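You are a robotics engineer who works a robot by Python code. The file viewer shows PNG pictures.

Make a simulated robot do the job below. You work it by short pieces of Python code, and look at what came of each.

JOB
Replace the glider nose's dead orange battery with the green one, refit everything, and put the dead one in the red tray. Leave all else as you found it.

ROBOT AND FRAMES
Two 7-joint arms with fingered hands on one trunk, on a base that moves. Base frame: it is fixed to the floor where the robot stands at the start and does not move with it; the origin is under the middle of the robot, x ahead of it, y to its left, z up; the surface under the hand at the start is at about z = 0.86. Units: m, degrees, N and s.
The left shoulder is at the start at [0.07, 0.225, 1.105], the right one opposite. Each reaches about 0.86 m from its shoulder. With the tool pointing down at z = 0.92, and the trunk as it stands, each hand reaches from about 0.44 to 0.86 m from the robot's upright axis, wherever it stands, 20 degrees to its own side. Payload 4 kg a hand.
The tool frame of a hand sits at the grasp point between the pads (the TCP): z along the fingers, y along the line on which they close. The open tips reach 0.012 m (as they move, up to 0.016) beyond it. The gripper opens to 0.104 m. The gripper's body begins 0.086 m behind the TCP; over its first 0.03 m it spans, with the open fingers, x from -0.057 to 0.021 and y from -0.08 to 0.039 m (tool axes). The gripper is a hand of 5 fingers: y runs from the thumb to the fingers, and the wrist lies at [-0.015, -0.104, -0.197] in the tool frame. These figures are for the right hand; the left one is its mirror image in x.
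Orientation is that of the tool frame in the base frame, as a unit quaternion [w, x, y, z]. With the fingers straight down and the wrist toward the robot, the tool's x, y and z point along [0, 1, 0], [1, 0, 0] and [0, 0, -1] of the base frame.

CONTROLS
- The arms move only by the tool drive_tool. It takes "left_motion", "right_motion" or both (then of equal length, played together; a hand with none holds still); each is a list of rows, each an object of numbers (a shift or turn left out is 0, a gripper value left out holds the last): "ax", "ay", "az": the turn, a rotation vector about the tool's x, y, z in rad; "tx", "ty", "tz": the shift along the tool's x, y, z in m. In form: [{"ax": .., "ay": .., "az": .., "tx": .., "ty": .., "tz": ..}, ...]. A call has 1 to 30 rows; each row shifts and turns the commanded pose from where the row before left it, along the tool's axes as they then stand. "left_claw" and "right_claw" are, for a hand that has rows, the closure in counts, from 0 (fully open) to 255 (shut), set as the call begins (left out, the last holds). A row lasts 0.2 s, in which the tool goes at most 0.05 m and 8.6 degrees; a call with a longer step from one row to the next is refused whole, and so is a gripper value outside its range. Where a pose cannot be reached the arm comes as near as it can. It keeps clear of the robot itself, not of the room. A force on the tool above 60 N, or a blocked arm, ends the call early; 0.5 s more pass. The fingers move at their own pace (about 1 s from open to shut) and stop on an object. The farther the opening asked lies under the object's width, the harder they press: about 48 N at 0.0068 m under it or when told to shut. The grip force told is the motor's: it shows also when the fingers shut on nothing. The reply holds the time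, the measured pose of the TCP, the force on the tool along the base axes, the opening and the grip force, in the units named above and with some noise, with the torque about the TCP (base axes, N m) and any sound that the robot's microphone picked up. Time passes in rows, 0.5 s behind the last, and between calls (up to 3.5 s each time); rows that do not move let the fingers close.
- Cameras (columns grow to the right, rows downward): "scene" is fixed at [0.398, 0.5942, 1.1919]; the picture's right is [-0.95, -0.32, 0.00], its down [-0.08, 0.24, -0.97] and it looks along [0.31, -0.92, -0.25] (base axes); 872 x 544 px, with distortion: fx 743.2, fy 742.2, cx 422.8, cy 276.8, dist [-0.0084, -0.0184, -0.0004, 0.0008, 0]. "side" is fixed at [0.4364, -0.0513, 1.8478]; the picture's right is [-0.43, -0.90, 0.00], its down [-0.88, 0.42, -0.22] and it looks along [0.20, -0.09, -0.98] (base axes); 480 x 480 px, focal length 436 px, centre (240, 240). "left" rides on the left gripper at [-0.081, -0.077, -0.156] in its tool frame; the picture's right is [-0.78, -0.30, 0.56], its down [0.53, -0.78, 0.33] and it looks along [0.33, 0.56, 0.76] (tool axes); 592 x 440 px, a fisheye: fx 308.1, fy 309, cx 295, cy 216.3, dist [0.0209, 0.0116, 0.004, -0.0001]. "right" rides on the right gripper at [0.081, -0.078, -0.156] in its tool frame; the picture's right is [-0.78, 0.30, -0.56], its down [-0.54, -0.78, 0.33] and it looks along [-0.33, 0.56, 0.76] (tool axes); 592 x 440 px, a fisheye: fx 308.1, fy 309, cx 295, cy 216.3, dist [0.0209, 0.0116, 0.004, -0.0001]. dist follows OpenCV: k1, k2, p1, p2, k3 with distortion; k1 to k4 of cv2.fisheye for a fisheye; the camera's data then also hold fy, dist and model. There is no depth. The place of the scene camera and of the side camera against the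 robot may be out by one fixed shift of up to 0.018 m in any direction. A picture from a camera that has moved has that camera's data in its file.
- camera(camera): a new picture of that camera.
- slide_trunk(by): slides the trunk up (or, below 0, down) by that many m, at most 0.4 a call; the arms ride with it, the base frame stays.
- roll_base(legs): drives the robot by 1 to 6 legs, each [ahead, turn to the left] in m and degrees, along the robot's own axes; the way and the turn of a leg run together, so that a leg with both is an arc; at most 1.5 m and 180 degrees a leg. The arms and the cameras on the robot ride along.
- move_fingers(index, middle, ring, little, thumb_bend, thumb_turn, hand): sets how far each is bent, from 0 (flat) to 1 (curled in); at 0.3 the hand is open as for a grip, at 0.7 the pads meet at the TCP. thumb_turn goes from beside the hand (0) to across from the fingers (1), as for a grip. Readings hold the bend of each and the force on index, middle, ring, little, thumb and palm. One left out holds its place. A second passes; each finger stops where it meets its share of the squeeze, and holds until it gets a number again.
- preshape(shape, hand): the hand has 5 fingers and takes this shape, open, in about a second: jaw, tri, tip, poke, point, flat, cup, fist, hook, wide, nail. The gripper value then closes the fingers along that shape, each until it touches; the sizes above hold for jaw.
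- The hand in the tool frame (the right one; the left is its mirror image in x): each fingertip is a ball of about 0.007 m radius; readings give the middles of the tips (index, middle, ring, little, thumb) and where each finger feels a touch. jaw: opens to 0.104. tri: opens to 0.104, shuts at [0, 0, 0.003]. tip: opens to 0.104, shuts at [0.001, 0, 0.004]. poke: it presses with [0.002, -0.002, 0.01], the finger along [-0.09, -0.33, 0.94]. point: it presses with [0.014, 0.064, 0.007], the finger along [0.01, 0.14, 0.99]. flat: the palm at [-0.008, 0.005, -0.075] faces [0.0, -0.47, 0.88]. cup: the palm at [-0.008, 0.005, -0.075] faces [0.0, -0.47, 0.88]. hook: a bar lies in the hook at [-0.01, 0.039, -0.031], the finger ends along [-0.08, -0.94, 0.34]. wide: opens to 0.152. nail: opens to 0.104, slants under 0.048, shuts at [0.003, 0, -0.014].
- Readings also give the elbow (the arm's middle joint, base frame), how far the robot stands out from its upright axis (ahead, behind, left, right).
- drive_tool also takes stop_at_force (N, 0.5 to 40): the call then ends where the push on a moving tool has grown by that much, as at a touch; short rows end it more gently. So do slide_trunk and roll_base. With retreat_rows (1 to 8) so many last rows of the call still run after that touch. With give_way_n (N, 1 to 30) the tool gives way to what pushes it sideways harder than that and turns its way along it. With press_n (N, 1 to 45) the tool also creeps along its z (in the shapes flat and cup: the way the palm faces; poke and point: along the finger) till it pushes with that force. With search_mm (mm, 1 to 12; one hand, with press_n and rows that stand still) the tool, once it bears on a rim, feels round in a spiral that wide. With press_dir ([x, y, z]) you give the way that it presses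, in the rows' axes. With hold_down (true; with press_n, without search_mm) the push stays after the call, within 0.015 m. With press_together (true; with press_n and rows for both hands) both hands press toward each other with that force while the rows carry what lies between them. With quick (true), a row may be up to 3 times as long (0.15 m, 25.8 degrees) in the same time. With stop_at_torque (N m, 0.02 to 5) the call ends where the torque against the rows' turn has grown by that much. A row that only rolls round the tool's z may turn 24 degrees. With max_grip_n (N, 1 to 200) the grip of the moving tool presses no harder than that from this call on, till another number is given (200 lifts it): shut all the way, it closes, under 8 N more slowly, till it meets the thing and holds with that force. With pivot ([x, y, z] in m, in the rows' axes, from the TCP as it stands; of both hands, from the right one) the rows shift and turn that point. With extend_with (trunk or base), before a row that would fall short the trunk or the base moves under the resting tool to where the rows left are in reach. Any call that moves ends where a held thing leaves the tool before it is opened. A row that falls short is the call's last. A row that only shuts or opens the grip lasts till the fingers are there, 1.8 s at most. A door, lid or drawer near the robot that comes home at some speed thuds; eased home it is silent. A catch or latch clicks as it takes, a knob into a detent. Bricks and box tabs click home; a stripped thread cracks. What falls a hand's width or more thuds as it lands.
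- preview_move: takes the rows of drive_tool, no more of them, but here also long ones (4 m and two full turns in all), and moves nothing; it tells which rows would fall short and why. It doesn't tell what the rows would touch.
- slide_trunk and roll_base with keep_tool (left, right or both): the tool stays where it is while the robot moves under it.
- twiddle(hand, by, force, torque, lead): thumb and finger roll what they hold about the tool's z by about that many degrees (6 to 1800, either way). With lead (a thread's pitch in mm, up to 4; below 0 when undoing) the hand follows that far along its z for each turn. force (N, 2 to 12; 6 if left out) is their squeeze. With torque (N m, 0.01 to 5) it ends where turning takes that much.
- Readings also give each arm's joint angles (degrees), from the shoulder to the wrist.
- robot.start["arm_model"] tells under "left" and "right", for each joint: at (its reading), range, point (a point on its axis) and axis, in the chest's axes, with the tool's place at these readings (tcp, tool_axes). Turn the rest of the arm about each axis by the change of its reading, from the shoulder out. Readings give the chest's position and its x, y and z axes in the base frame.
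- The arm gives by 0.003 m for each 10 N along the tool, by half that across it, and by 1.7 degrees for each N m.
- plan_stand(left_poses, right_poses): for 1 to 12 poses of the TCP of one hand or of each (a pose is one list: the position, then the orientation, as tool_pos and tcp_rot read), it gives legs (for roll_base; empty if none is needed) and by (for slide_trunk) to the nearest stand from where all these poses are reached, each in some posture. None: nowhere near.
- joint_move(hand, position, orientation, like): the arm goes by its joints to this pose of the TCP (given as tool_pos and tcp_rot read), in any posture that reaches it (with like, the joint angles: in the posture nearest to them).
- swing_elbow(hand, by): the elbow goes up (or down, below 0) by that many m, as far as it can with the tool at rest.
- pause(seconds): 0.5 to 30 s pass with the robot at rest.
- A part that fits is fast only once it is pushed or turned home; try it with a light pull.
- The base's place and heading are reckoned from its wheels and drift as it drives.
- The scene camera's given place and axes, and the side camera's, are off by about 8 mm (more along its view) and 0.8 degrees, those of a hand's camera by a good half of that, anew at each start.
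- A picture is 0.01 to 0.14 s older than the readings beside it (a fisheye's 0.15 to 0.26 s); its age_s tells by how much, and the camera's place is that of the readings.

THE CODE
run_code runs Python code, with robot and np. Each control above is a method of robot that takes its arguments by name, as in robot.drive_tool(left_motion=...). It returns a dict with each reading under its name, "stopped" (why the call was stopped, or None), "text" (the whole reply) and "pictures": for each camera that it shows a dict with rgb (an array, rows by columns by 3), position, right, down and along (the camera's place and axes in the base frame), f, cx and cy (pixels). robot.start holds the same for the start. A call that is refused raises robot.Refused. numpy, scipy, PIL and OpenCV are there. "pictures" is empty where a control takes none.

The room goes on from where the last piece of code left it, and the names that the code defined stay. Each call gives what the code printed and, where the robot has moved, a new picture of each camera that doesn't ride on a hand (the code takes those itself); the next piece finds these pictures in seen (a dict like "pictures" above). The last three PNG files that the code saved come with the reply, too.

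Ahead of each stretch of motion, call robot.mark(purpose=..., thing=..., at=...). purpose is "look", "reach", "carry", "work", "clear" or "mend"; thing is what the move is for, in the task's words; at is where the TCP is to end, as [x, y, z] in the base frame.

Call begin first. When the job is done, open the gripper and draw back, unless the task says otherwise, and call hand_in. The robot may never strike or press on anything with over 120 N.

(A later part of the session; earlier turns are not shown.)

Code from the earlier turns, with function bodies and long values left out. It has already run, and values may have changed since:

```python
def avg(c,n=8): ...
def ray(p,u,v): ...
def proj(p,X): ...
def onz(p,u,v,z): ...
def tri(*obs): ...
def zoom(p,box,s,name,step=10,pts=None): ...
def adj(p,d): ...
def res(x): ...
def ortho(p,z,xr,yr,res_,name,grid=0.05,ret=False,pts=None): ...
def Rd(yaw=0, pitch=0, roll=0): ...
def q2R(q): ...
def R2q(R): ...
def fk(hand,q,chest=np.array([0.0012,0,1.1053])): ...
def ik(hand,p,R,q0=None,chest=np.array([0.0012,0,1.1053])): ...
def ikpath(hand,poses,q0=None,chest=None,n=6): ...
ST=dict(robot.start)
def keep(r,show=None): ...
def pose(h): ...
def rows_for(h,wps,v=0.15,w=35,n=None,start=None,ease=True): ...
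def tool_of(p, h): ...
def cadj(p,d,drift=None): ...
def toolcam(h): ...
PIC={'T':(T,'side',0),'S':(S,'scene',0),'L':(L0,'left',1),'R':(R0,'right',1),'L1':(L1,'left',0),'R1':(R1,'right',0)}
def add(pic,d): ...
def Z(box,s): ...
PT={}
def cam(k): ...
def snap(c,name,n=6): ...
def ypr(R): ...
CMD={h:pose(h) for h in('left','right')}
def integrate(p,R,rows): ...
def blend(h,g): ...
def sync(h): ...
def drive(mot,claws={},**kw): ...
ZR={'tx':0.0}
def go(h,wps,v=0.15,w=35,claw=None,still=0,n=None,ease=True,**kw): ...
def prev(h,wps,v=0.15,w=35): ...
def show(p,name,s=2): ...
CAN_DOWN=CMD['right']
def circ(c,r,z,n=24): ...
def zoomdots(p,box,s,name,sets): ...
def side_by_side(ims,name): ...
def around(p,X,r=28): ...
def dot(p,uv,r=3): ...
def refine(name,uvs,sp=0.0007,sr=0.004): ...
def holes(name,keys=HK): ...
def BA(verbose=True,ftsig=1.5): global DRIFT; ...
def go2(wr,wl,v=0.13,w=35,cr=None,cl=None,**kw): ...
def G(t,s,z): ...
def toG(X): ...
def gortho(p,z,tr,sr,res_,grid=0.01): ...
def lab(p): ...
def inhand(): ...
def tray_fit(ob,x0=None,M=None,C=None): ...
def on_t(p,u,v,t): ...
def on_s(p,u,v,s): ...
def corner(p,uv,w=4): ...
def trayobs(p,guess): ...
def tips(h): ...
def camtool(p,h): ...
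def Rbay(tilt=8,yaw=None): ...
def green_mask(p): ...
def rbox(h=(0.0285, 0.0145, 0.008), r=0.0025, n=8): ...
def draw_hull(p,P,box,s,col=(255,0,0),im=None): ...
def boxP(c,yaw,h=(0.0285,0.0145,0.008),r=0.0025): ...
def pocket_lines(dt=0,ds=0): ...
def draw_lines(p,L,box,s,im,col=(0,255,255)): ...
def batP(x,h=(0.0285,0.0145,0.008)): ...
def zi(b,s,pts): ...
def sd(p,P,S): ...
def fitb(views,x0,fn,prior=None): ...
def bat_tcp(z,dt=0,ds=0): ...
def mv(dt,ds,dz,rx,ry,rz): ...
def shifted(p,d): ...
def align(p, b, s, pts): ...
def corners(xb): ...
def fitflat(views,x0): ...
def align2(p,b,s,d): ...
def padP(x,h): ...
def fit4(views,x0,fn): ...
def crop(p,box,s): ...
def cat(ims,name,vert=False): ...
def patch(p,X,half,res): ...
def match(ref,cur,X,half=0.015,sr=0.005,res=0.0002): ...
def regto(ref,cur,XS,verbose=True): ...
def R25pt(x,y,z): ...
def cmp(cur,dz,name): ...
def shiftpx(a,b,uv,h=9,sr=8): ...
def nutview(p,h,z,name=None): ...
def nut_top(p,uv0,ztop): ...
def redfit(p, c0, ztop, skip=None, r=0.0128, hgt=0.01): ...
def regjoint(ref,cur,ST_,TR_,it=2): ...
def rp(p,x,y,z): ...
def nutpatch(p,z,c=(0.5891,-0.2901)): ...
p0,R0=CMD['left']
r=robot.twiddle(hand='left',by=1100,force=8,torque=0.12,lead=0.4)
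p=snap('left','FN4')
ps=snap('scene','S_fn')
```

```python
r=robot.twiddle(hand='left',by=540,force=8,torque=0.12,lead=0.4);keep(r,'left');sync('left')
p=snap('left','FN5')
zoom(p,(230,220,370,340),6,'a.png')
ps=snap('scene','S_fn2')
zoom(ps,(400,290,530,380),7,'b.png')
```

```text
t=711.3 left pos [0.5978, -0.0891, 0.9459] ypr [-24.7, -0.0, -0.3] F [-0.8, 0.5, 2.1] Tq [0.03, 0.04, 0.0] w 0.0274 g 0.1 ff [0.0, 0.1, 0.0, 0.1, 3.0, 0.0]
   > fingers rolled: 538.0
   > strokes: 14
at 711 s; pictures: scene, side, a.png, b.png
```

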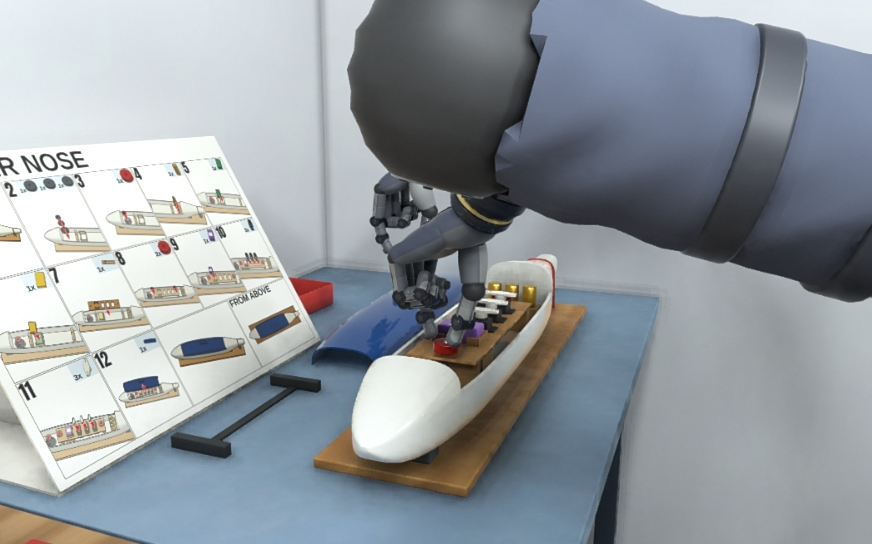

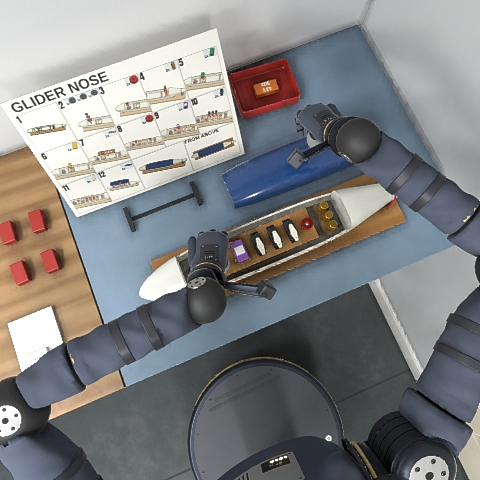

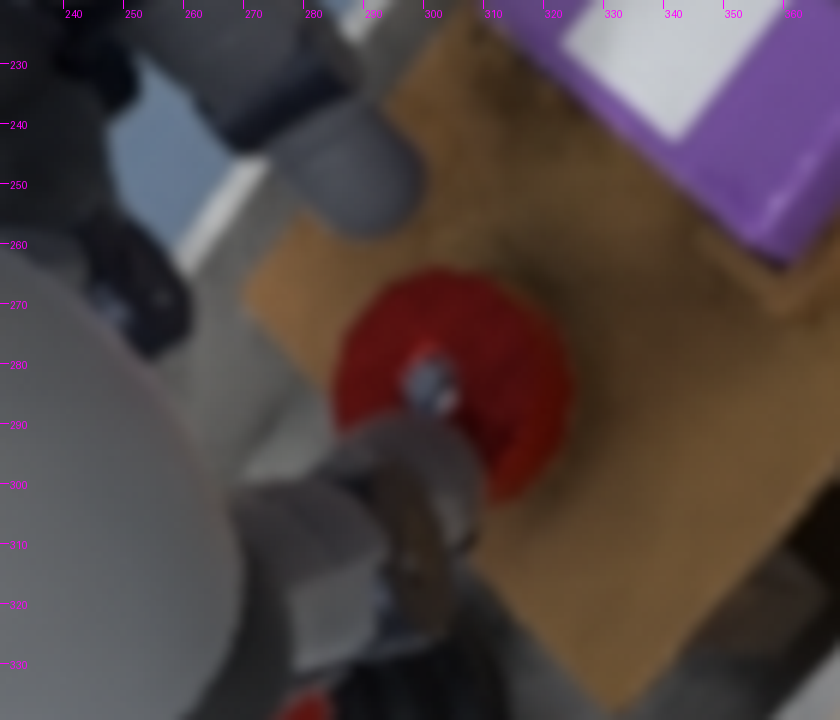

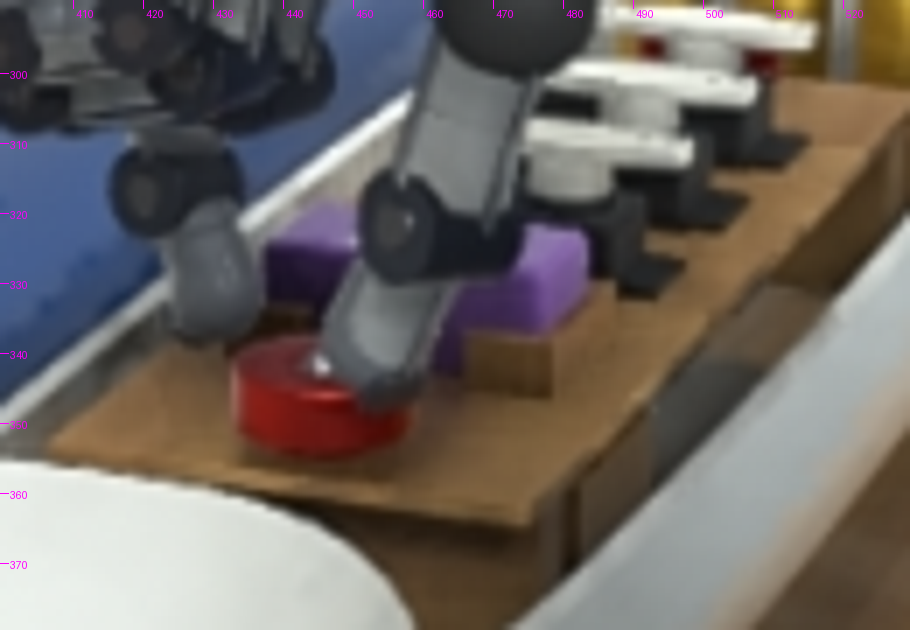

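```python
print([(k,v[1]) for k,v in PIC.items()])
print(tips('left'))
print(ST['left_text'] if 'left_text' in ST else r['text'])
```

```text
[('T', 'side'), ('S', 'scene'), ('L', 'left'), ('R', 'right'), ('L1', 'left'), ('R1', 'right'), ('R2', 'right'), ('R3', 'right'), ('L3', 'left'), ('R4', 'right'), ('R5', 'right'), ('L5', 'left'), ('T5', 'side'), ('R6', 'right'), ('R7', 'right'), ('R8', 'right'), ('R9', 'right'), ('R10', 'right'), ('R11', 'right'), ('R12', 'right'), ('T12', 'side'), ('R13', 'right'), ('R14', 'right'), ('R15', 'right'), ('R16', 'right'), ('L17', 'left'), ('R17', 'right'), ('S17', 'scene'), ('L18', 'left'), ('L19', 'left'), ('R19', 'right'), ('S19', 'scene'), ('L20', 'left'), ('S20', 'scene'), ('L21', 'left'), ('R21', 'right'), ('R22', 'right'), ('L22', 'left'), ('R23', 'right'), ('L23', 'left'), ('R24', 'right'), ('R25', 'right'), ('L25', 'left'), ('S25', 'scene'), ('R26', 'right'), ('R27', 'right'), ('R28', 'right'), ('L28', 'left'), ('S28', 'scene'), ('R29', 'right'), ('S29', 'scene'), ('R30', 'right'), ('S30', 'scene'), ('L30', 'left'), ('R31', 'right'), ('S31', 'scene'), ('R32', 'right'), ('S32', 'scene'), ('R33', 'right'), ('S33', 'scene'), ('L33', 'left'), ('S34', 'scene'), ('R35', 'right'), ('S35', 'scene'), ('L36', 'left'), ('R36', 'right'), ('L37', 'left'), ('R37', 'right'), ('L38', 'left'), ('L39', 'left'), ('R39', 'right'), ('R40', 'right'), ('L40', 'left'), ('R41', 'right'), ('L41', 'left'), ('R42', 'right'), ('R43', 'right'), ('L43', 'left'), ('R44', 'right'), ('L44', 'left'), ('R45', 'right'), ('L45', 'left'), ('s_a', 'side'), ('c_a', 'scene'), ('r_a', 'right'), ('r_b', 'right'), ('r_c', 'right'), ('s_b', 'side'), ('c_b', 'scene'), ('r_d', 'right'), ('l_d', 'left'), ('r_e', 'right'), ('l_e', 'left'), ('c_e', 'scene'), ('r_f', 'right'),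 ('l_f', 'left'), ('c_f', 'scene'), ('r_g', 'right'), ('r_h', 'right'), ('l_h', 'left'), ('c_h', 'scene'), ('r_i', 'right'), ('l_i', 'left'), ('r_j', 'right'), ('l_j', 'left'), ('r_k', 'right'), ('l_k', 'left'), ('r_l', 'right'), ('l_l', 'left'), ('s_l', 'side'), ('r_m', 'right'), ('l_m', 'left'), ('r_n', 'right'), ('l_n', 'left'), ('r_o', 'right'), ('l_o', 'left'), ('r_p', 'right'), ('l_p', 'left'), ('r_q', 'right'), ('l_q', 'left'), ('r_s', 'right'), ('l_s', 'left'), ('r_t', 'right'), ('l_t', 'left'), ('r_u', 'right'), ('l_u', 'left'), ('r_v', 'right'), ('l_v', 'left'), ('r_w', 'right'), ('l_w', 'left'), ('r_x', 'right'), ('l_x', 'left'), ('r_y', 'right'), ('l_y', 'left'), ('r_z', 'right'), ('l_z', 'left'), ('r_aa', 'right'), ('l_aa', 'left'), ('c_aa', 'scene'), ('r_ab', 'right'), ('l_ab', 'left'), ('c_ab', 'scene'), ('r_ac', 'right'), ('l_ac', 'left'), ('r_ad', 'right'), ('l_ad', 'left'), ('r_ae', 'right'), ('l_ae', 'left'), ('c_ae', 'scene'), ('r_af', 'right'), ('l_af', 'left'), ('c_af', 'scene'), ('r_ag', 'right'), ('c_ag', 'scene'), ('r_ah', 'right'), ('c_ah', 'scene'), ('r_ai', 'right'), ('c_ai', 'scene'), ('r_aj', 'right'), ('l_aj', 'left'), ('c_aj', 'scene'), ('s_aj', 'side'), ('r_ak', 'right'), ('l_ak', 'left'), ('c_ak', 'scene'), ('r_al', 'right'), ('r_am', 'right'), ('c_am', 'scene'), ('r_an', 'right'), ('c_an', 'scene'), ('s_an', 'side'), ('r_ao', 'right'), ('l_ao', 'left'), ('c_ao', 'scene'), ('s_ao', 'side'), ('r_ap', 'right'), ('l_ap', 'left'), ('c_ap', 'scene'), ('r_aq', 'right'), ('l_aq', 'left'), ('c_aq', 'scene'), ('r_ar', 'right'), ('l_ar', 'left'), ('c_ar', 'scene'), ('s_ar', 'side'), ('r_as', 'right'), ('r_at', 'right'), ('r_au', 'right'), ('r_av', 'right'), ('r_aw', 'right'), ('l_aw', 'left'), ('c_aw', 'scene'), ('s_aw', 'side'), ('FN1', 'left'),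 ('FN2', 'left'), ('FN3', 'left'), ('FN4', 'left'), ('S_fn', 'scene'), ('FN5', 'left'), ('S_fn2', 'scene')]
[[ 0.61536982 -0.10018903  0.94260232]
 [ 0.59892483 -0.07979032  0.99656216]
 [ 0.60217376 -0.06319614  1.00329103]
 [ 0.60724934 -0.05195579  1.01063629]
 [ 0.58402497 -0.07813367  0.94408941]]
time: 711.3
left_tool_pos: [0.5978, -0.0891, 0.9459]
left_tcp_rot: [0.001, 0.842, 0.539, -0.002]
left_contact_force: [-0.8, 0.5, 2.1]
left_mean force: [-0.98, 0.42, 0.12]
left_torque: [0.03, 0.04, 0.0]
left_width: 0.0274
left_grasp_force: 0.1
left_shape: tip
left_bend: [0.59, 0.96, 0.97, 0.98, 0.61, 1.0]
left_finger forces: [0.0, 0.1, 0.0, 0.1, 3.0, 0.0]
left_fingertips: [[-0.0027, 0.0206, 0.0033], [0.0087, -0.0029, -0.0507], [0.0251, -0.0069, -0.0575], [0.0374, -0.007, -0.0649], [0.0042, -0.0171, 0.0018]]
left_touch: [-, -, -, -, [0.0018, -0.013, 0.0065]]
left_joint angles: [103.9, 12.1, -97.9, 101.4, 67.2, -67.8, 72.2]
left_elbow: [0.4785, 0.2761, 1.1788]
right_tool_pos: [0.7464, -0.3598, 0.9752]
right_tcp_rot: [0.0, 0.721, 0.693, 0.001]
right_contact_force: [0.0, 0.1, 0.3]
right_mean force: [0.02, -0.12, -0.01]
right_torque: [0.03, 0.04, 0.03]
right_width: 0.0323
right_grasp_force: 0.0
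right_shape: tip
right_bend: [0.58, 0.93, 0.95, 0.96, 0.57, 1.0]
right_finger forces: [0.0, 0.0, 0.1, 0.0, 0.1, 0.0]
right_fingertips: [[0.0, 0.0222, 0.0041], [-0.0085, -0.0045, -0.047], [-0.025, -0.0075, -0.0558], [-0.0364, -0.0072, -0.0625], [-0.0011, -0.0224, 0.0032]]
right_joint angles: [109.4, 55.7, -106.8, 82.7, -98.3, 58.5, -146.9]
right_elbow: [0.3555, -0.4871, 1.1639]
trunk travel left (down, up): [-0.597, 0.343]
robot x, y, heading: [0.0925, -0.0004, -0.1]
stands out: [0.703, 0.27, 0.331, 0.557]
chest position: [0.0902, -0.0005, 1.1018]
chest axes: [[1.0, 0.0012, 0.0001], [-0.0012, 1.0, -0.0001], [-0.0001, 0.0001, 1.0]]
fingers rolled: 538.0
strokes: 14
at 711 s; pictures: none, as the robot has not moved
```

```python
box=(420,325,480,370)
ims=[crop(cam(k),box,9) for k in ('S17','S19','S20')]
ims2=[crop(cam(k),box,9) for k in ('S25','S_fn','S_fn2')]
cat(ims,'a.png');cat(ims2,'b.png')
```

```text
at 711 s; pictures: a.png, b.png
```

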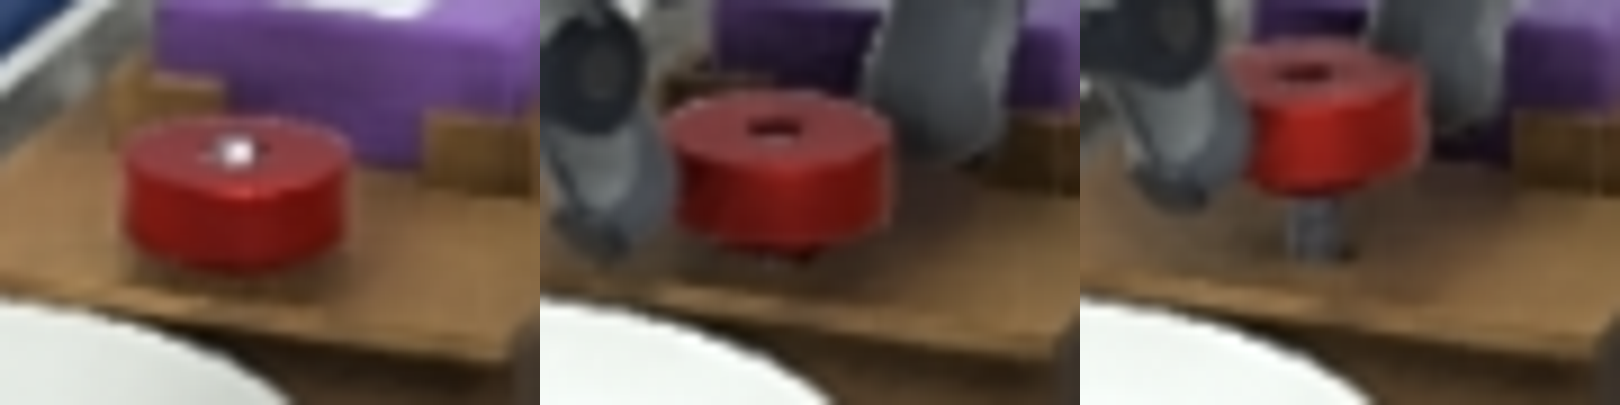

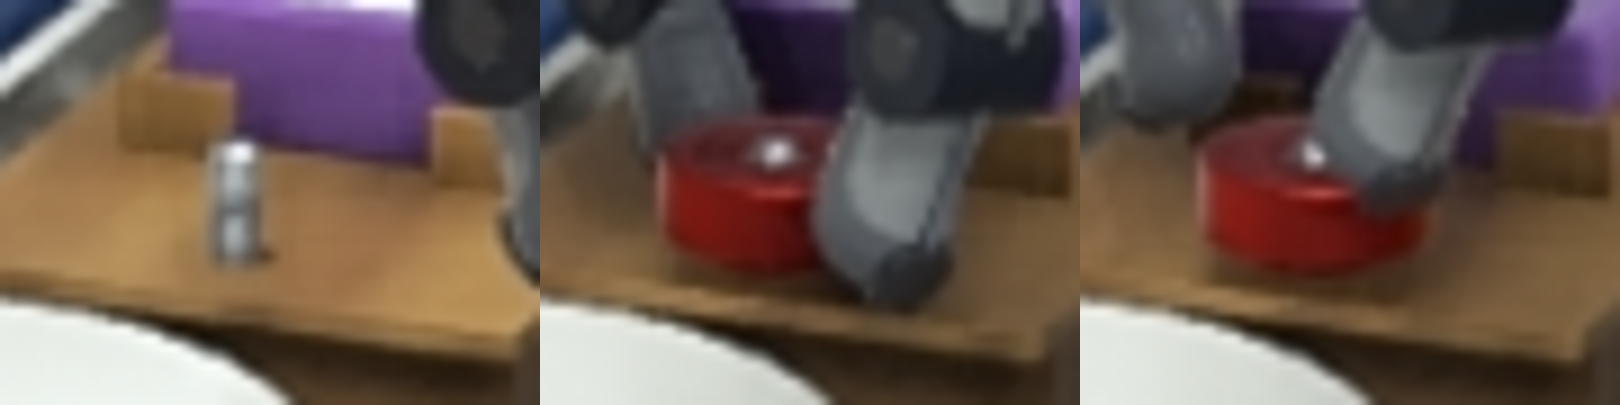

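```python
robot.mark(purpose='mend',thing='grip the front nut anew to snug it',at=[0.5976,-0.0897,0.9405])
r=go('left',[(np.array([0.5976,-0.0895,0.9485]),Rd(-12)),(np.array([0.5976,-0.0895,0.947]),Rd(5))],v=0.02,w=25,claw=175,still=1)
p=snap('left','FN6');ps=snap('scene','S_fn3')
print(tips('left')[[0,4]], tips('left')[[0,4]].mean(0))
zoom(p,(230,220,370,340),6,'a.png');zoom(ps,(400,290,530,380),7,'b.png')
```

```text
t=713.0 left pos [0.5976, -0.0907, 0.945] ypr [4.8, -0.0, 0.0] F [-0.2, 0.2, -0.2] Tq [-0.01, 0.0, -0.03] w 0.034 g 0.1 ff [0.0, 0.0, 0.0, 0.0, 0.0, 0.0]
   > left joints allow a turn about the tool's z of: [180.0, -70.0]
[[ 0.6206446  -0.08907323  0.9412    ]
 [ 0.57272871 -0.09328238  0.9419    ]] [ 0.59668665 -0.0911778   0.94155   ]
at 713 s; pictures: scene, side, a.png, b.png
```

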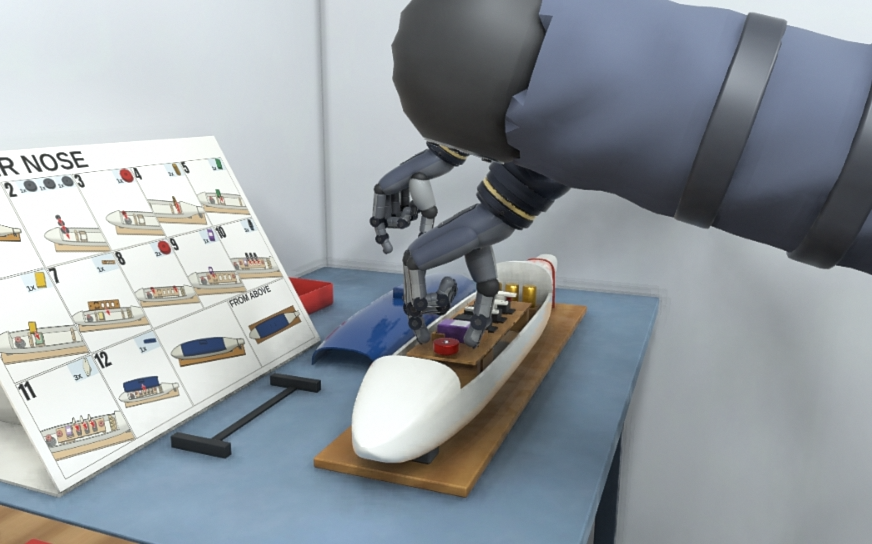

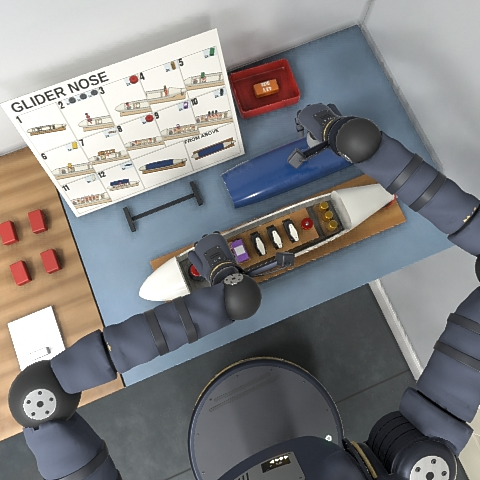

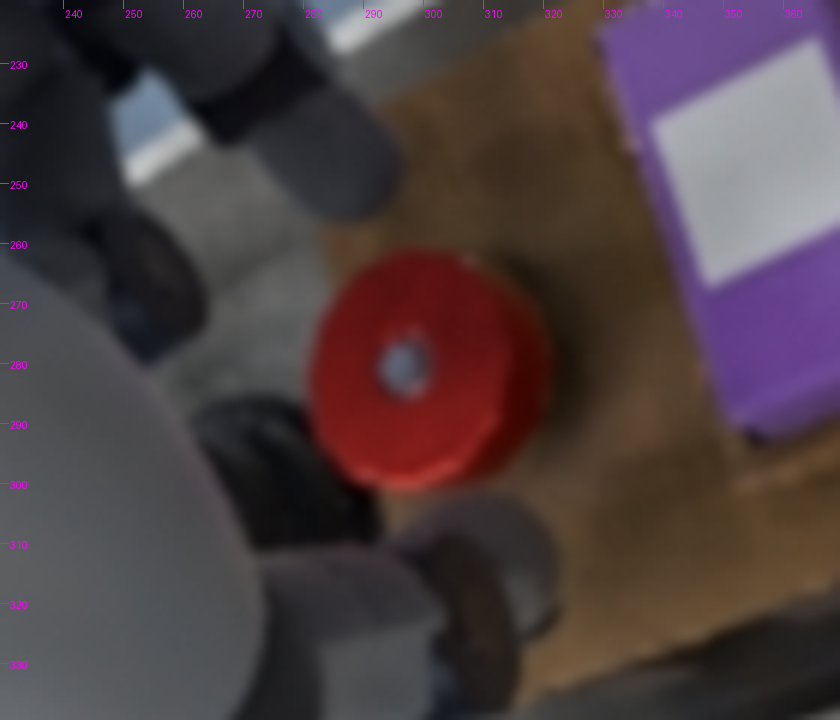

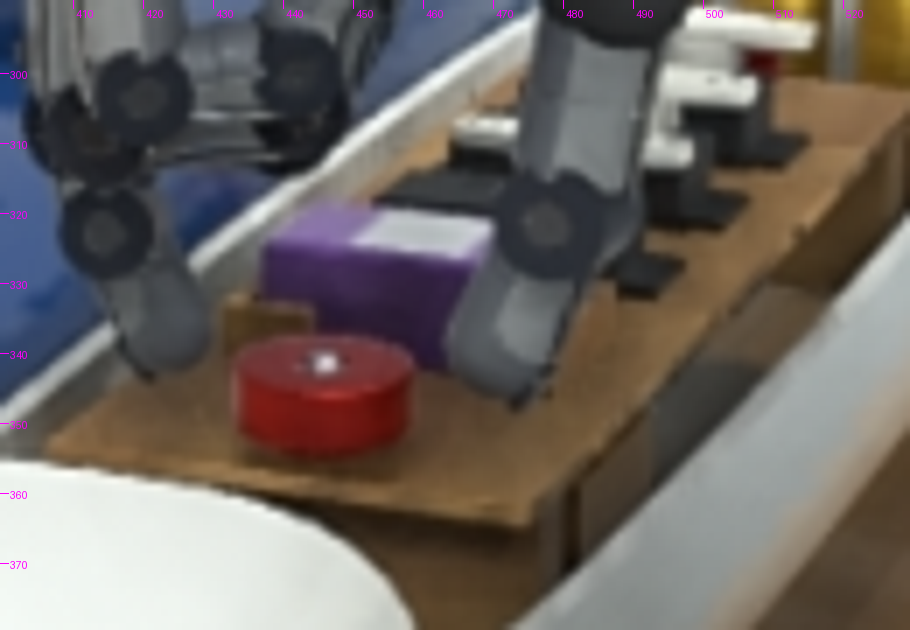

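```python
print(tri((cam('FN6'),297,280.3),(cam('S_fn3'),445.8,341.3)))
for k,(u,v) in {'FN3':(293.7,280.3),'FN4':(294.5,280.7),'FN5':(301,283),'FN6':(297,280.3)}.items():
    print(k,onz(cam(k),u,v,0.9395))
```

```text
(array([ 0.5968, -0.089 ,  0.9395]), [0.0005, 0.0005])
FN3 [ 0.5974501  -0.08780512  0.9395    ]
FN4 [ 0.59615206 -0.0882905   0.9395    ]
FN5 [ 0.59448521 -0.08898096  0.9395    ]
FN6 [ 0.59732121 -0.08885454  0.9395    ]
at 713 s; pictures: none, as the robot has not moved
```

```python
sync('left')
robot.mark(purpose='work',thing='snug the front nut',at=[0.598,-0.0888,0.940])
r=go('left',[(np.array([0.5980,-0.0887,0.9402]),Rd(5))],v=0.012,still=1,stop_at_force=3)
r=drive({'left':[ZR]*2},{'left':255},max_grip_n=16)
print(tips('left')[[0,4]], tips('left')[[0,4]].mean(0))
p=snap('left','FN7');ps=snap('scene','S_fn4')
zoom(p,(230,220,370,340),6,'a.png');zoom(ps,(400,290,530,380),7,'b.png')
```

```text
t=714.2 left pos [0.5981, -0.0888, 0.9399] ypr [5.1, -0.0, 0.0] F [-0.4, 0.1, -0.4] Tq [-0.03, 0.0, -0.05] w 0.034 g 0.0 ff [0.1, 0.0, 0.0, 0.0, 0.1, 0.0]
   > left joints allow a turn about the tool's z of: [180.0, -80.0]
t=715.5 left pos [0.5986, -0.089, 0.9395] ypr [5.1, -0.0, 0.0] F [0.7, 0.0, -0.4] Tq [0.0, -0.04, 0.03] w 0.0204 g 16.3 ff [15.1, 0.0, 0.0, 0.0, 13.9, 0.1]
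   > left joints allow a turn about the tool's z of: [180.0, -80.0]
[[ 0.61368458 -0.08815419  0.9353    ]
 [ 0.58108763 -0.09076552  0.9376    ]] [ 0.59738611 -0.08945986  0.93645   ]
at 716 s; pictures: scene, side, a.png, b.png
```

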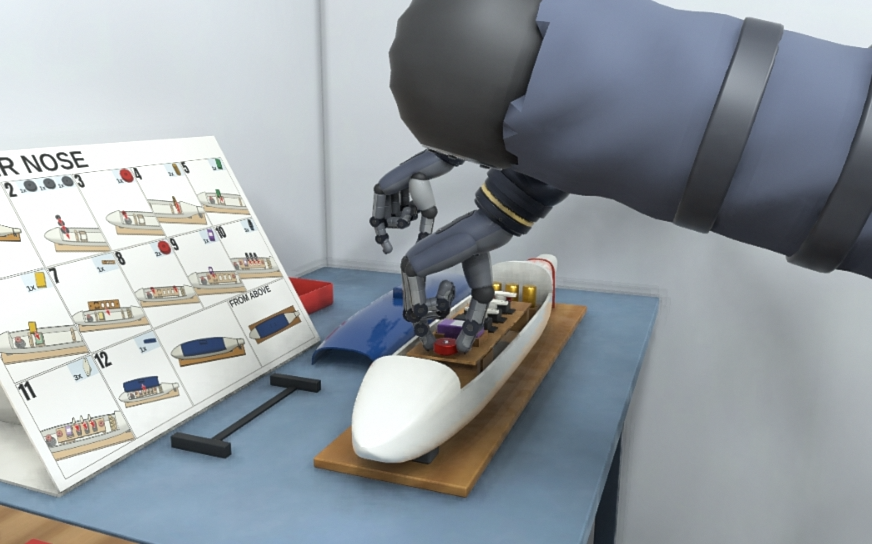

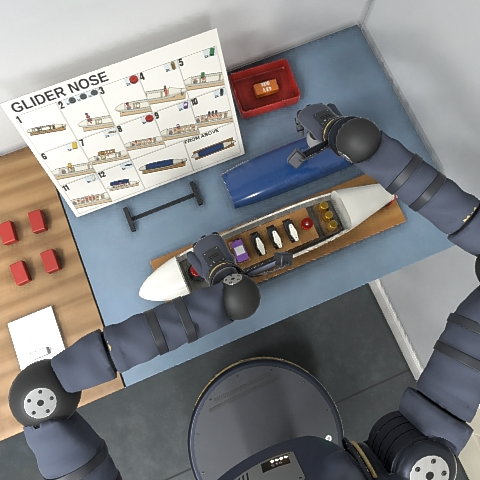

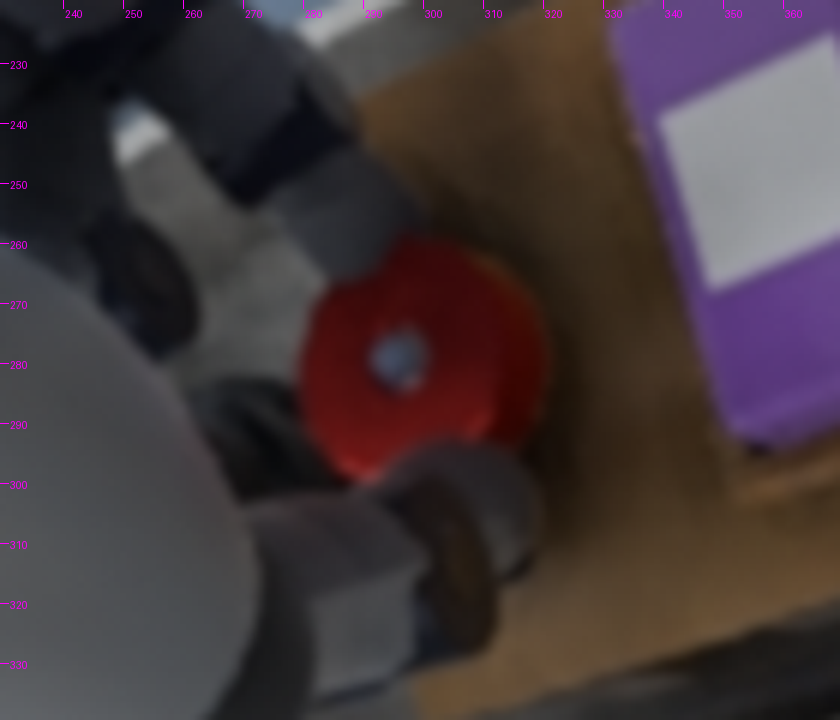

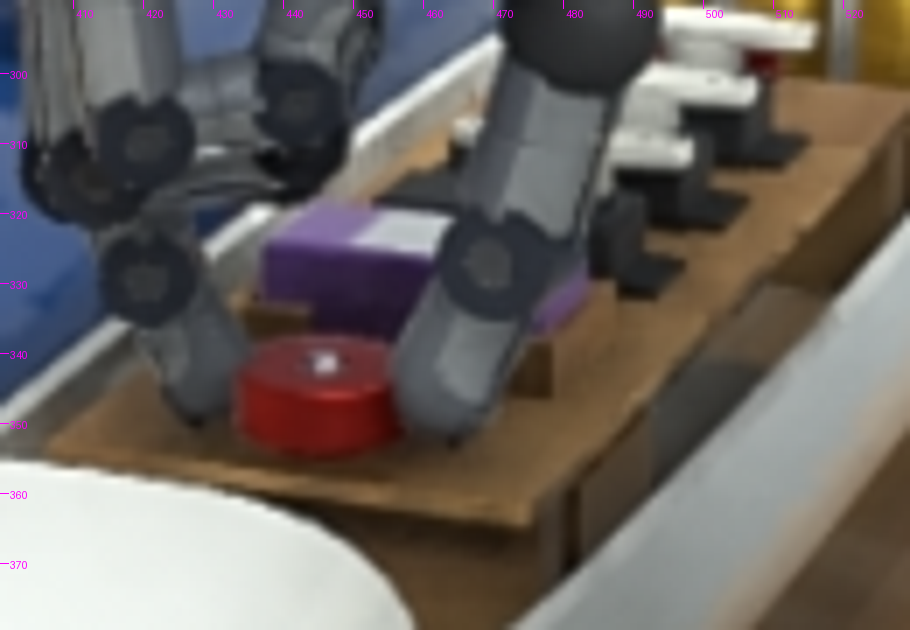

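```python
rows=[dict(ax=0,ay=0,az=float(np.radians(2.5)),tx=0,ty=0,tz=0)]*14
r=robot.drive_tool(left_motion=rows,stop_at_torque=0.12,pivot=[-0.0004,-0.0012,0]);keep(r,'left');sync('left')
print(tips('left')[[0,4]], ST['left_fingertips'])
p=snap('left','FN8');ps=snap('scene','S_fn5')
zoom(p,(230,220,370,340),6,'a.png');zoom(ps,(400,290,530,380),7,'b.png')
```

```text
STOPPED: stopped in row 5 (left hand): the torque grew by the amount asked; the commanded pose is now the measured one
t=717.9 left pos [0.5982, -0.0883, 0.9398] ypr [-4.3, 0.1, 0.1] F [1.0, 2.2, 0.2] Tq [-0.01, 0.01, 0.11] w 0.0186 g 16.4 ff [16.2, 0.0, 0.1, 0.0, 15.0, 0.1]
   > left joints allow a turn about the tool's z of: [170.0, -90.0]
   > stopped in row 5 (left hand): the torque grew by the amount asked; the commanded pose is now the measured one
[[ 0.61404147 -0.09108826  0.93551943]
 [ 0.57949981 -0.08899622  0.93647162]] [[-0.0016, 0.016, 0.0043], [0.0088, -0.0021, -0.0597], [0.025, -0.0036, -0.0651], [0.0371, -0.0051, -0.0696], [-0.0021, -0.0186, 0.0033]]
at 718 s; pictures: scene, side, a.png, b.png
```

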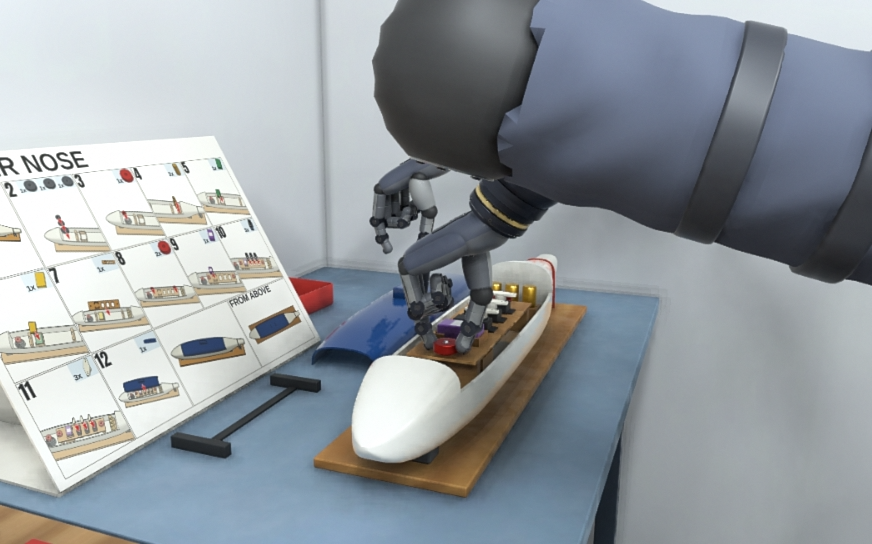

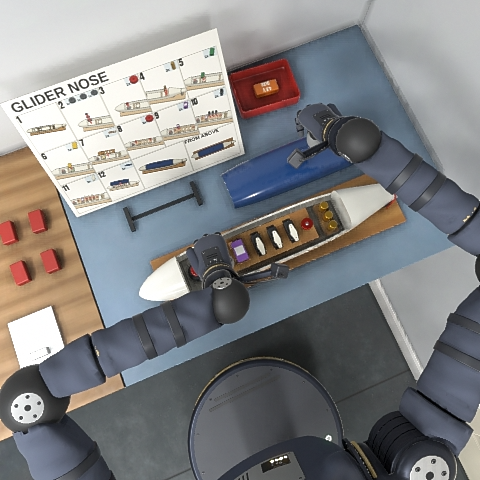

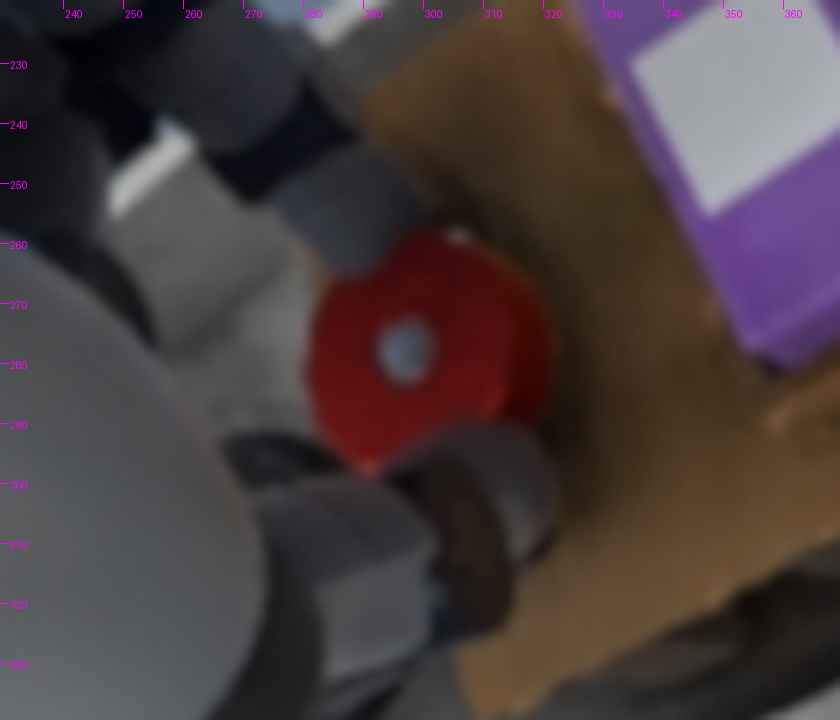

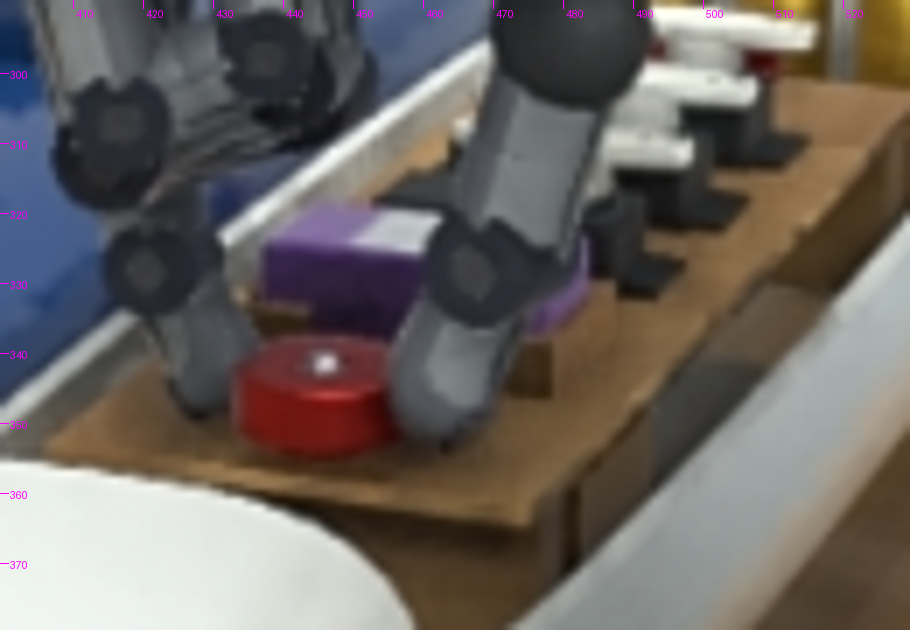

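```python
robot.mark(purpose='clear',thing='front nut',at=[0.50,0.055,1.0])
p0,R0=CMD['left']
r=drive({'left':[ZR]*1},{'left':165})
r=go('left',[(p0+np.array([0,0,0.03]),R0),(np.array([0.575,-0.05,1.0]),Rd(-12)),(np.array([0.50,0.055,1.0]),Rd(-25))],v=0.13)
pl=snap('left','L_in');ps=snap('scene','S_in');pt_=snap('side','T_in');pr=snap('right','R_in')
show(pl,'a.png',1.6);show(pr,'b.png',1.6)
cat([crop(cam('S17'),(380,250,580,400),4),crop(ps,(380,250,580,400),4)],'c.png')
```

```text
t=719.4 left pos [0.5982, -0.0888, 0.9396] ypr [-4.6, 0.2, 0.0] F [-0.2, 0.1, 0.2] Tq [-0.01, -0.03, -0.01] w 0.0351 g 0.0 ff [0.0, 0.1, 0.0, 0.0, 0.0, 0.0]
   > left joints allow a turn about the tool's z of: [170.0, -90.0]
t=721.9 left pos [0.5015, 0.0556, 1.0016] ypr [-25.1, -0.0, 0.2] F [-1.0, -0.3, 0.0] Tq [-0.02, -0.01, -0.01] w 0.0354 g 0.0 ff [0.0, 0.0, 0.1, 0.0, 0.0, 0.0]
   > left joints allow a turn about the tool's z of: [230.0, -150.0]
at 722 s; pictures: scene, side, a.png, b.png, c.png
```

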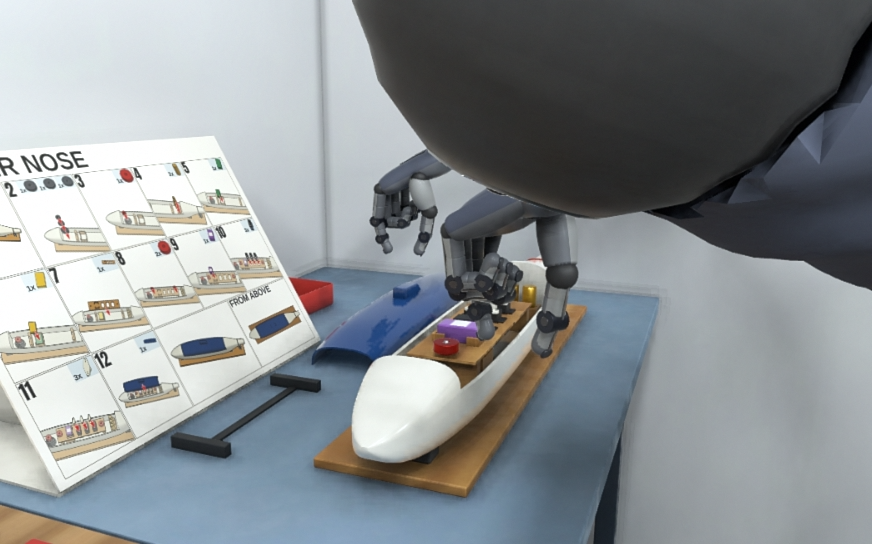

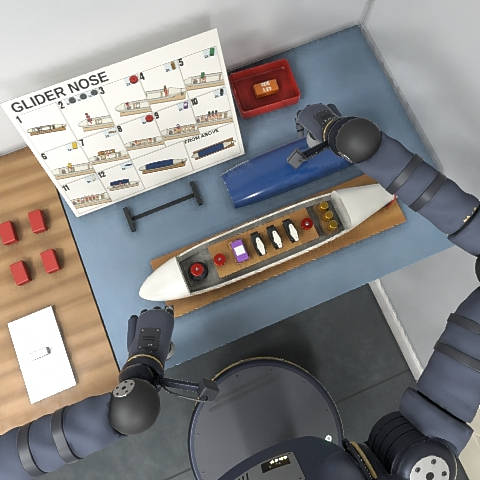

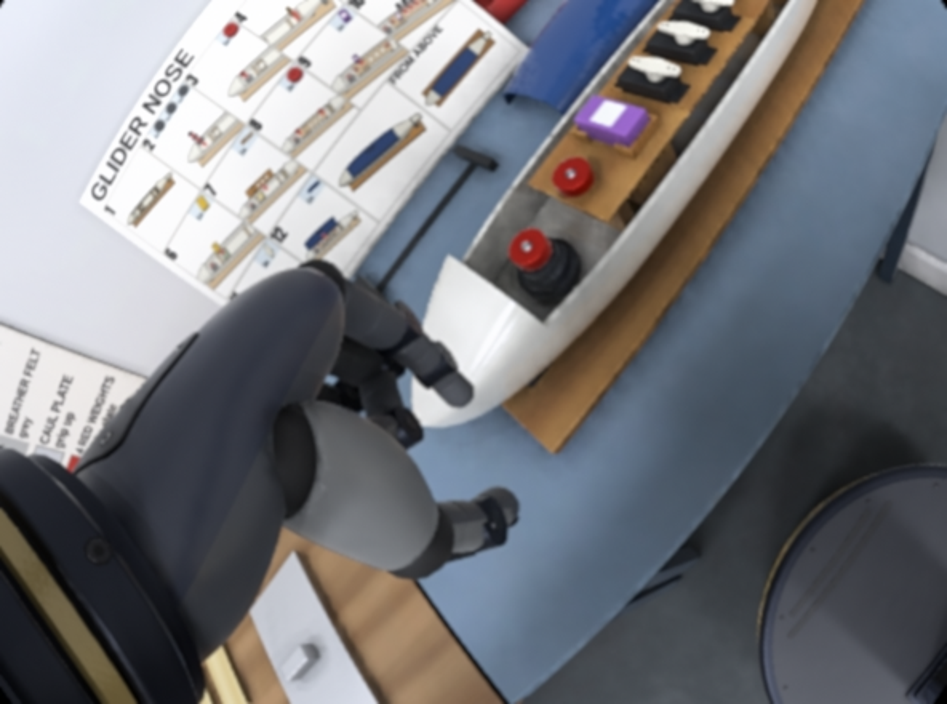

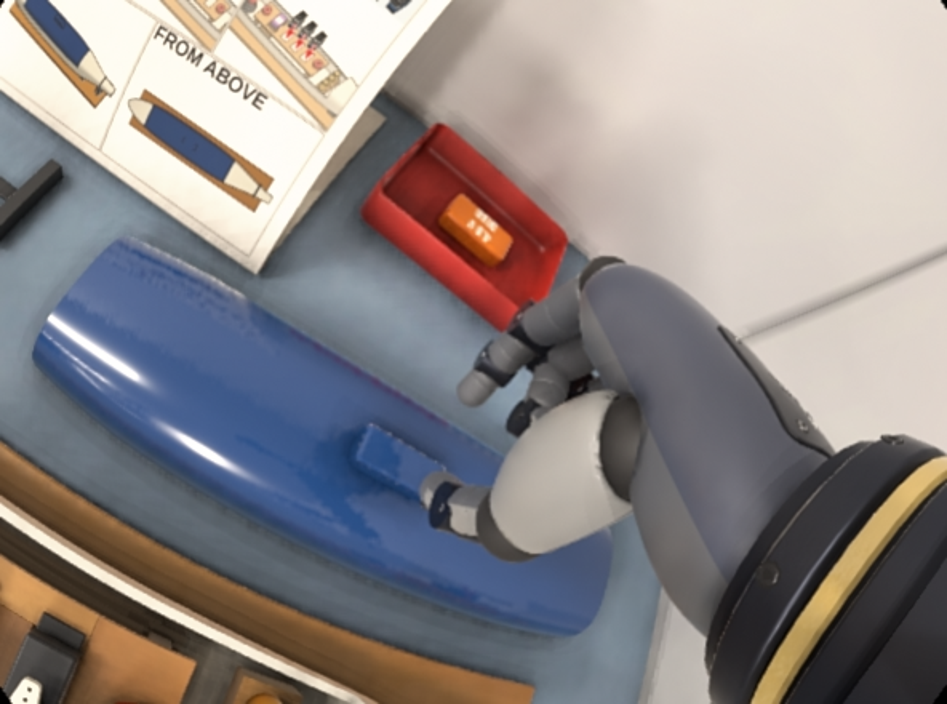

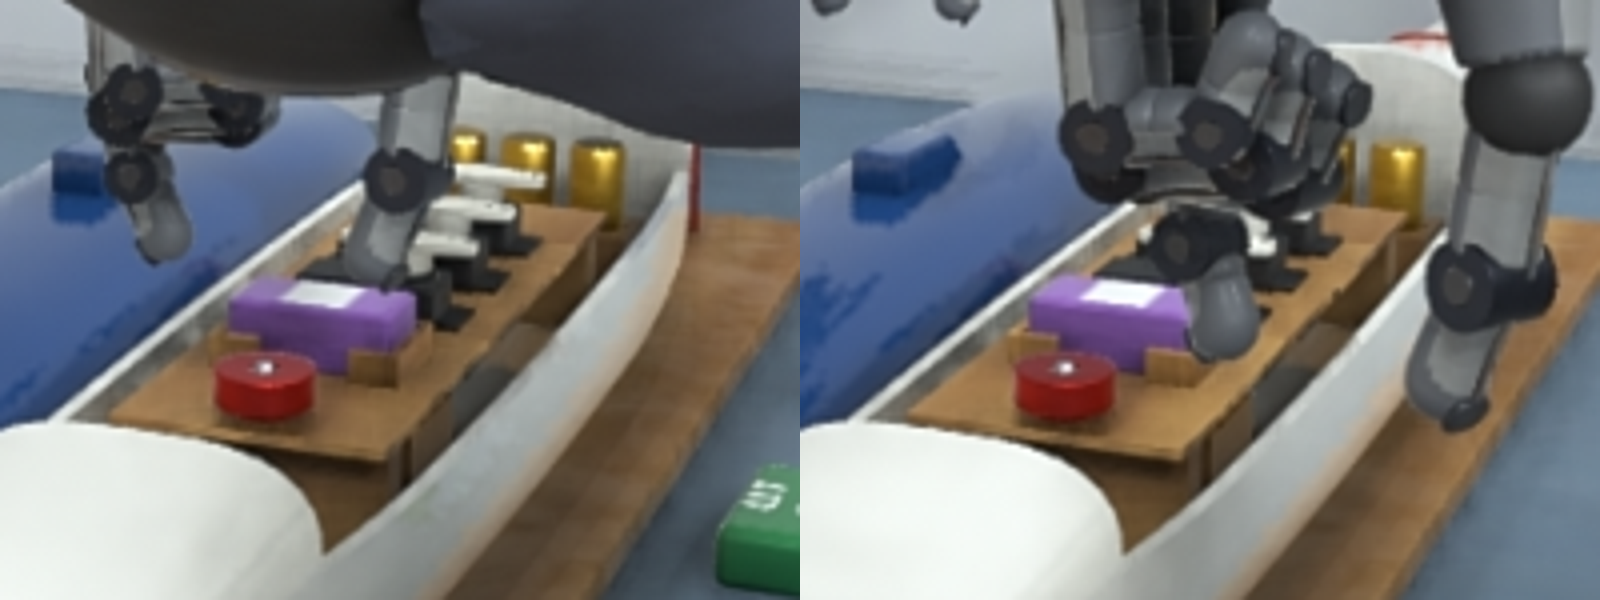

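```python
cat([crop(cam('T12'),(130,170,410,320),5),crop(cam('T_in'),(130,170,410,320),5)],'a.png',True)
for k in ('R3','R4','R5','R6','R7','R8','R9'):
    p=PIC[k][0];print(k,np.round(p['position'],4),PIC[k][2])
cat([crop(cam(k),(0,0,592,440),1.35) for k in ('R4','R5')],'b.png')
cat([crop(cam(k),(0,0,592,440),1.35) for k in ('R6','R7')],'c.png')
print(CAN_DOWN); print({k:np.round(v,4) for k,v in PT.items()} if isinstance(list(PT.values())[0],np.ndarray) else list(PT.keys()))
```

```text
R3 [ 0.5201 -0.1069  1.1364] 0
R4 [ 0.5187 -0.1067  1.1476] 0
R5 [ 0.671  -0.2756  1.0899] 0
R6 [ 0.6724 -0.2758  1.0732] 0
R7 [ 0.5803 -0.2259  1.1746] 0
R8 [ 0.5173 -0.2107  1.1321] 0
R9 [ 0.5162 -0.2058  1.0929] 0
(array([ 0.7457, -0.3599,  0.9177]), array([[ 0.0395894 ,  0.99921507,  0.00138587],
       [ 0.99921507, -0.0395874 , -0.00144187],
       [-0.00138587,  0.00144187, -0.999998  ]]))
{'wood_nn': array([0.5321, 0.0571, 0.87  ]), 'wood_nf': array([0.6704, 0.0525, 0.87  ]), 'can_fn': array([ 0.5557, -0.0032,  0.9251]), 'b_ff': array([ 0.6029, -0.1696,  0.9838]), 'b_fn': array([ 0.584 , -0.1689,  0.9844]), 'b_rf': array([ 0.6007, -0.2146,  0.9822]), 'b_rn': array([ 0.5819, -0.2137,  0.982 ]), 's_nf': array([0.8109, 0.0572, 0.8716]), 's_nn': array([0.7519, 0.0585, 0.872 ]), 's_tf': array([ 0.8048, -0.1073,  0.8714]), 's_tn': array([ 0.7455, -0.105 ,  0.8721]), 'ib_r': array([ 0.8187, -0.252 ,  0.8651]), 'g_nf': array([ 0.4965, -0.1763,  0.8691]), 'g_tf': array([ 0.4931, -0.2322,  0.8696]), 'g_tn': array([ 0.4656, -0.2297,  0.8742]), 'g_nn': array([ 0.4692, -0.1744,  0.8729]), 'nutR': array([ 0.5893, -0.2902,  0.9387]), 'nutF': array([ 0.597 , -0.0895,  0.9391]), 'nutB': array([ 0.5985, -0.0376,  0.931 ]), 't_ff': array([ 0.6324, -0.0774,  0.9275]), 't_fn': array([ 0.5613, -0.0745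,  0.9254]), 't_rf': array([ 0.624, -0.305,  0.927]), 't_rn': array([ 0.5534, -0.3024,  0.9275]), 'lab1': array([ 0.6042, -0.1258,  0.9452]), 'lab2': array([ 0.6034, -0.1439,  0.9452]), 'lab3': array([ 0.5858, -0.1432,  0.9455]), 'lab4': array([ 0.5864, -0.125 ,  0.945 ]), 'h1a': array([ 0.5991, -0.1784,  0.9509]), 'h1b': array([ 0.5675, -0.1773,  0.9506]), 'h2a': array([ 0.5977, -0.2159,  0.951 ]), 'h2b': array([ 0.5661, -0.2148,  0.951 ]), 'h3a': array([ 0.5966, -0.2535,  0.9504]), 'h3b': array([ 0.5647, -0.2522,  0.9508]), 'p_ff': array([ 0.6245, -0.1123,  0.9218]), 'p_rf': array([ 0.6234, -0.1423,  0.9217]), 'p_rn': array([ 0.5661, -0.1402,  0.9208]), 'p_fn': array([ 0.5673, -0.1108,  0.9197]), 'k_ff': array([ 0.6285, -0.1091,  0.9186]), 'k_rn': array([ 0.5624, -0.1441,  0.9191]), 'k_fn': array([ 0.5637, -0.1069,  0.9184]), 'bk_ff': array([ 0.6305, -0.0859,  0.9236]), 'bk_rf': array([ 0.6303, -0.0955,  0.9239]), 'bk_rn': array([ 0.5624, -0.0931,  0.9235]), 'bk_fn': array([ 0.5628, -0.0834,  0.923 ]), 'k_rf': array([ 0.6274, -0.146 ,  0.9199])}
at 722 s; pictures: a.png, b.png, c.png
```

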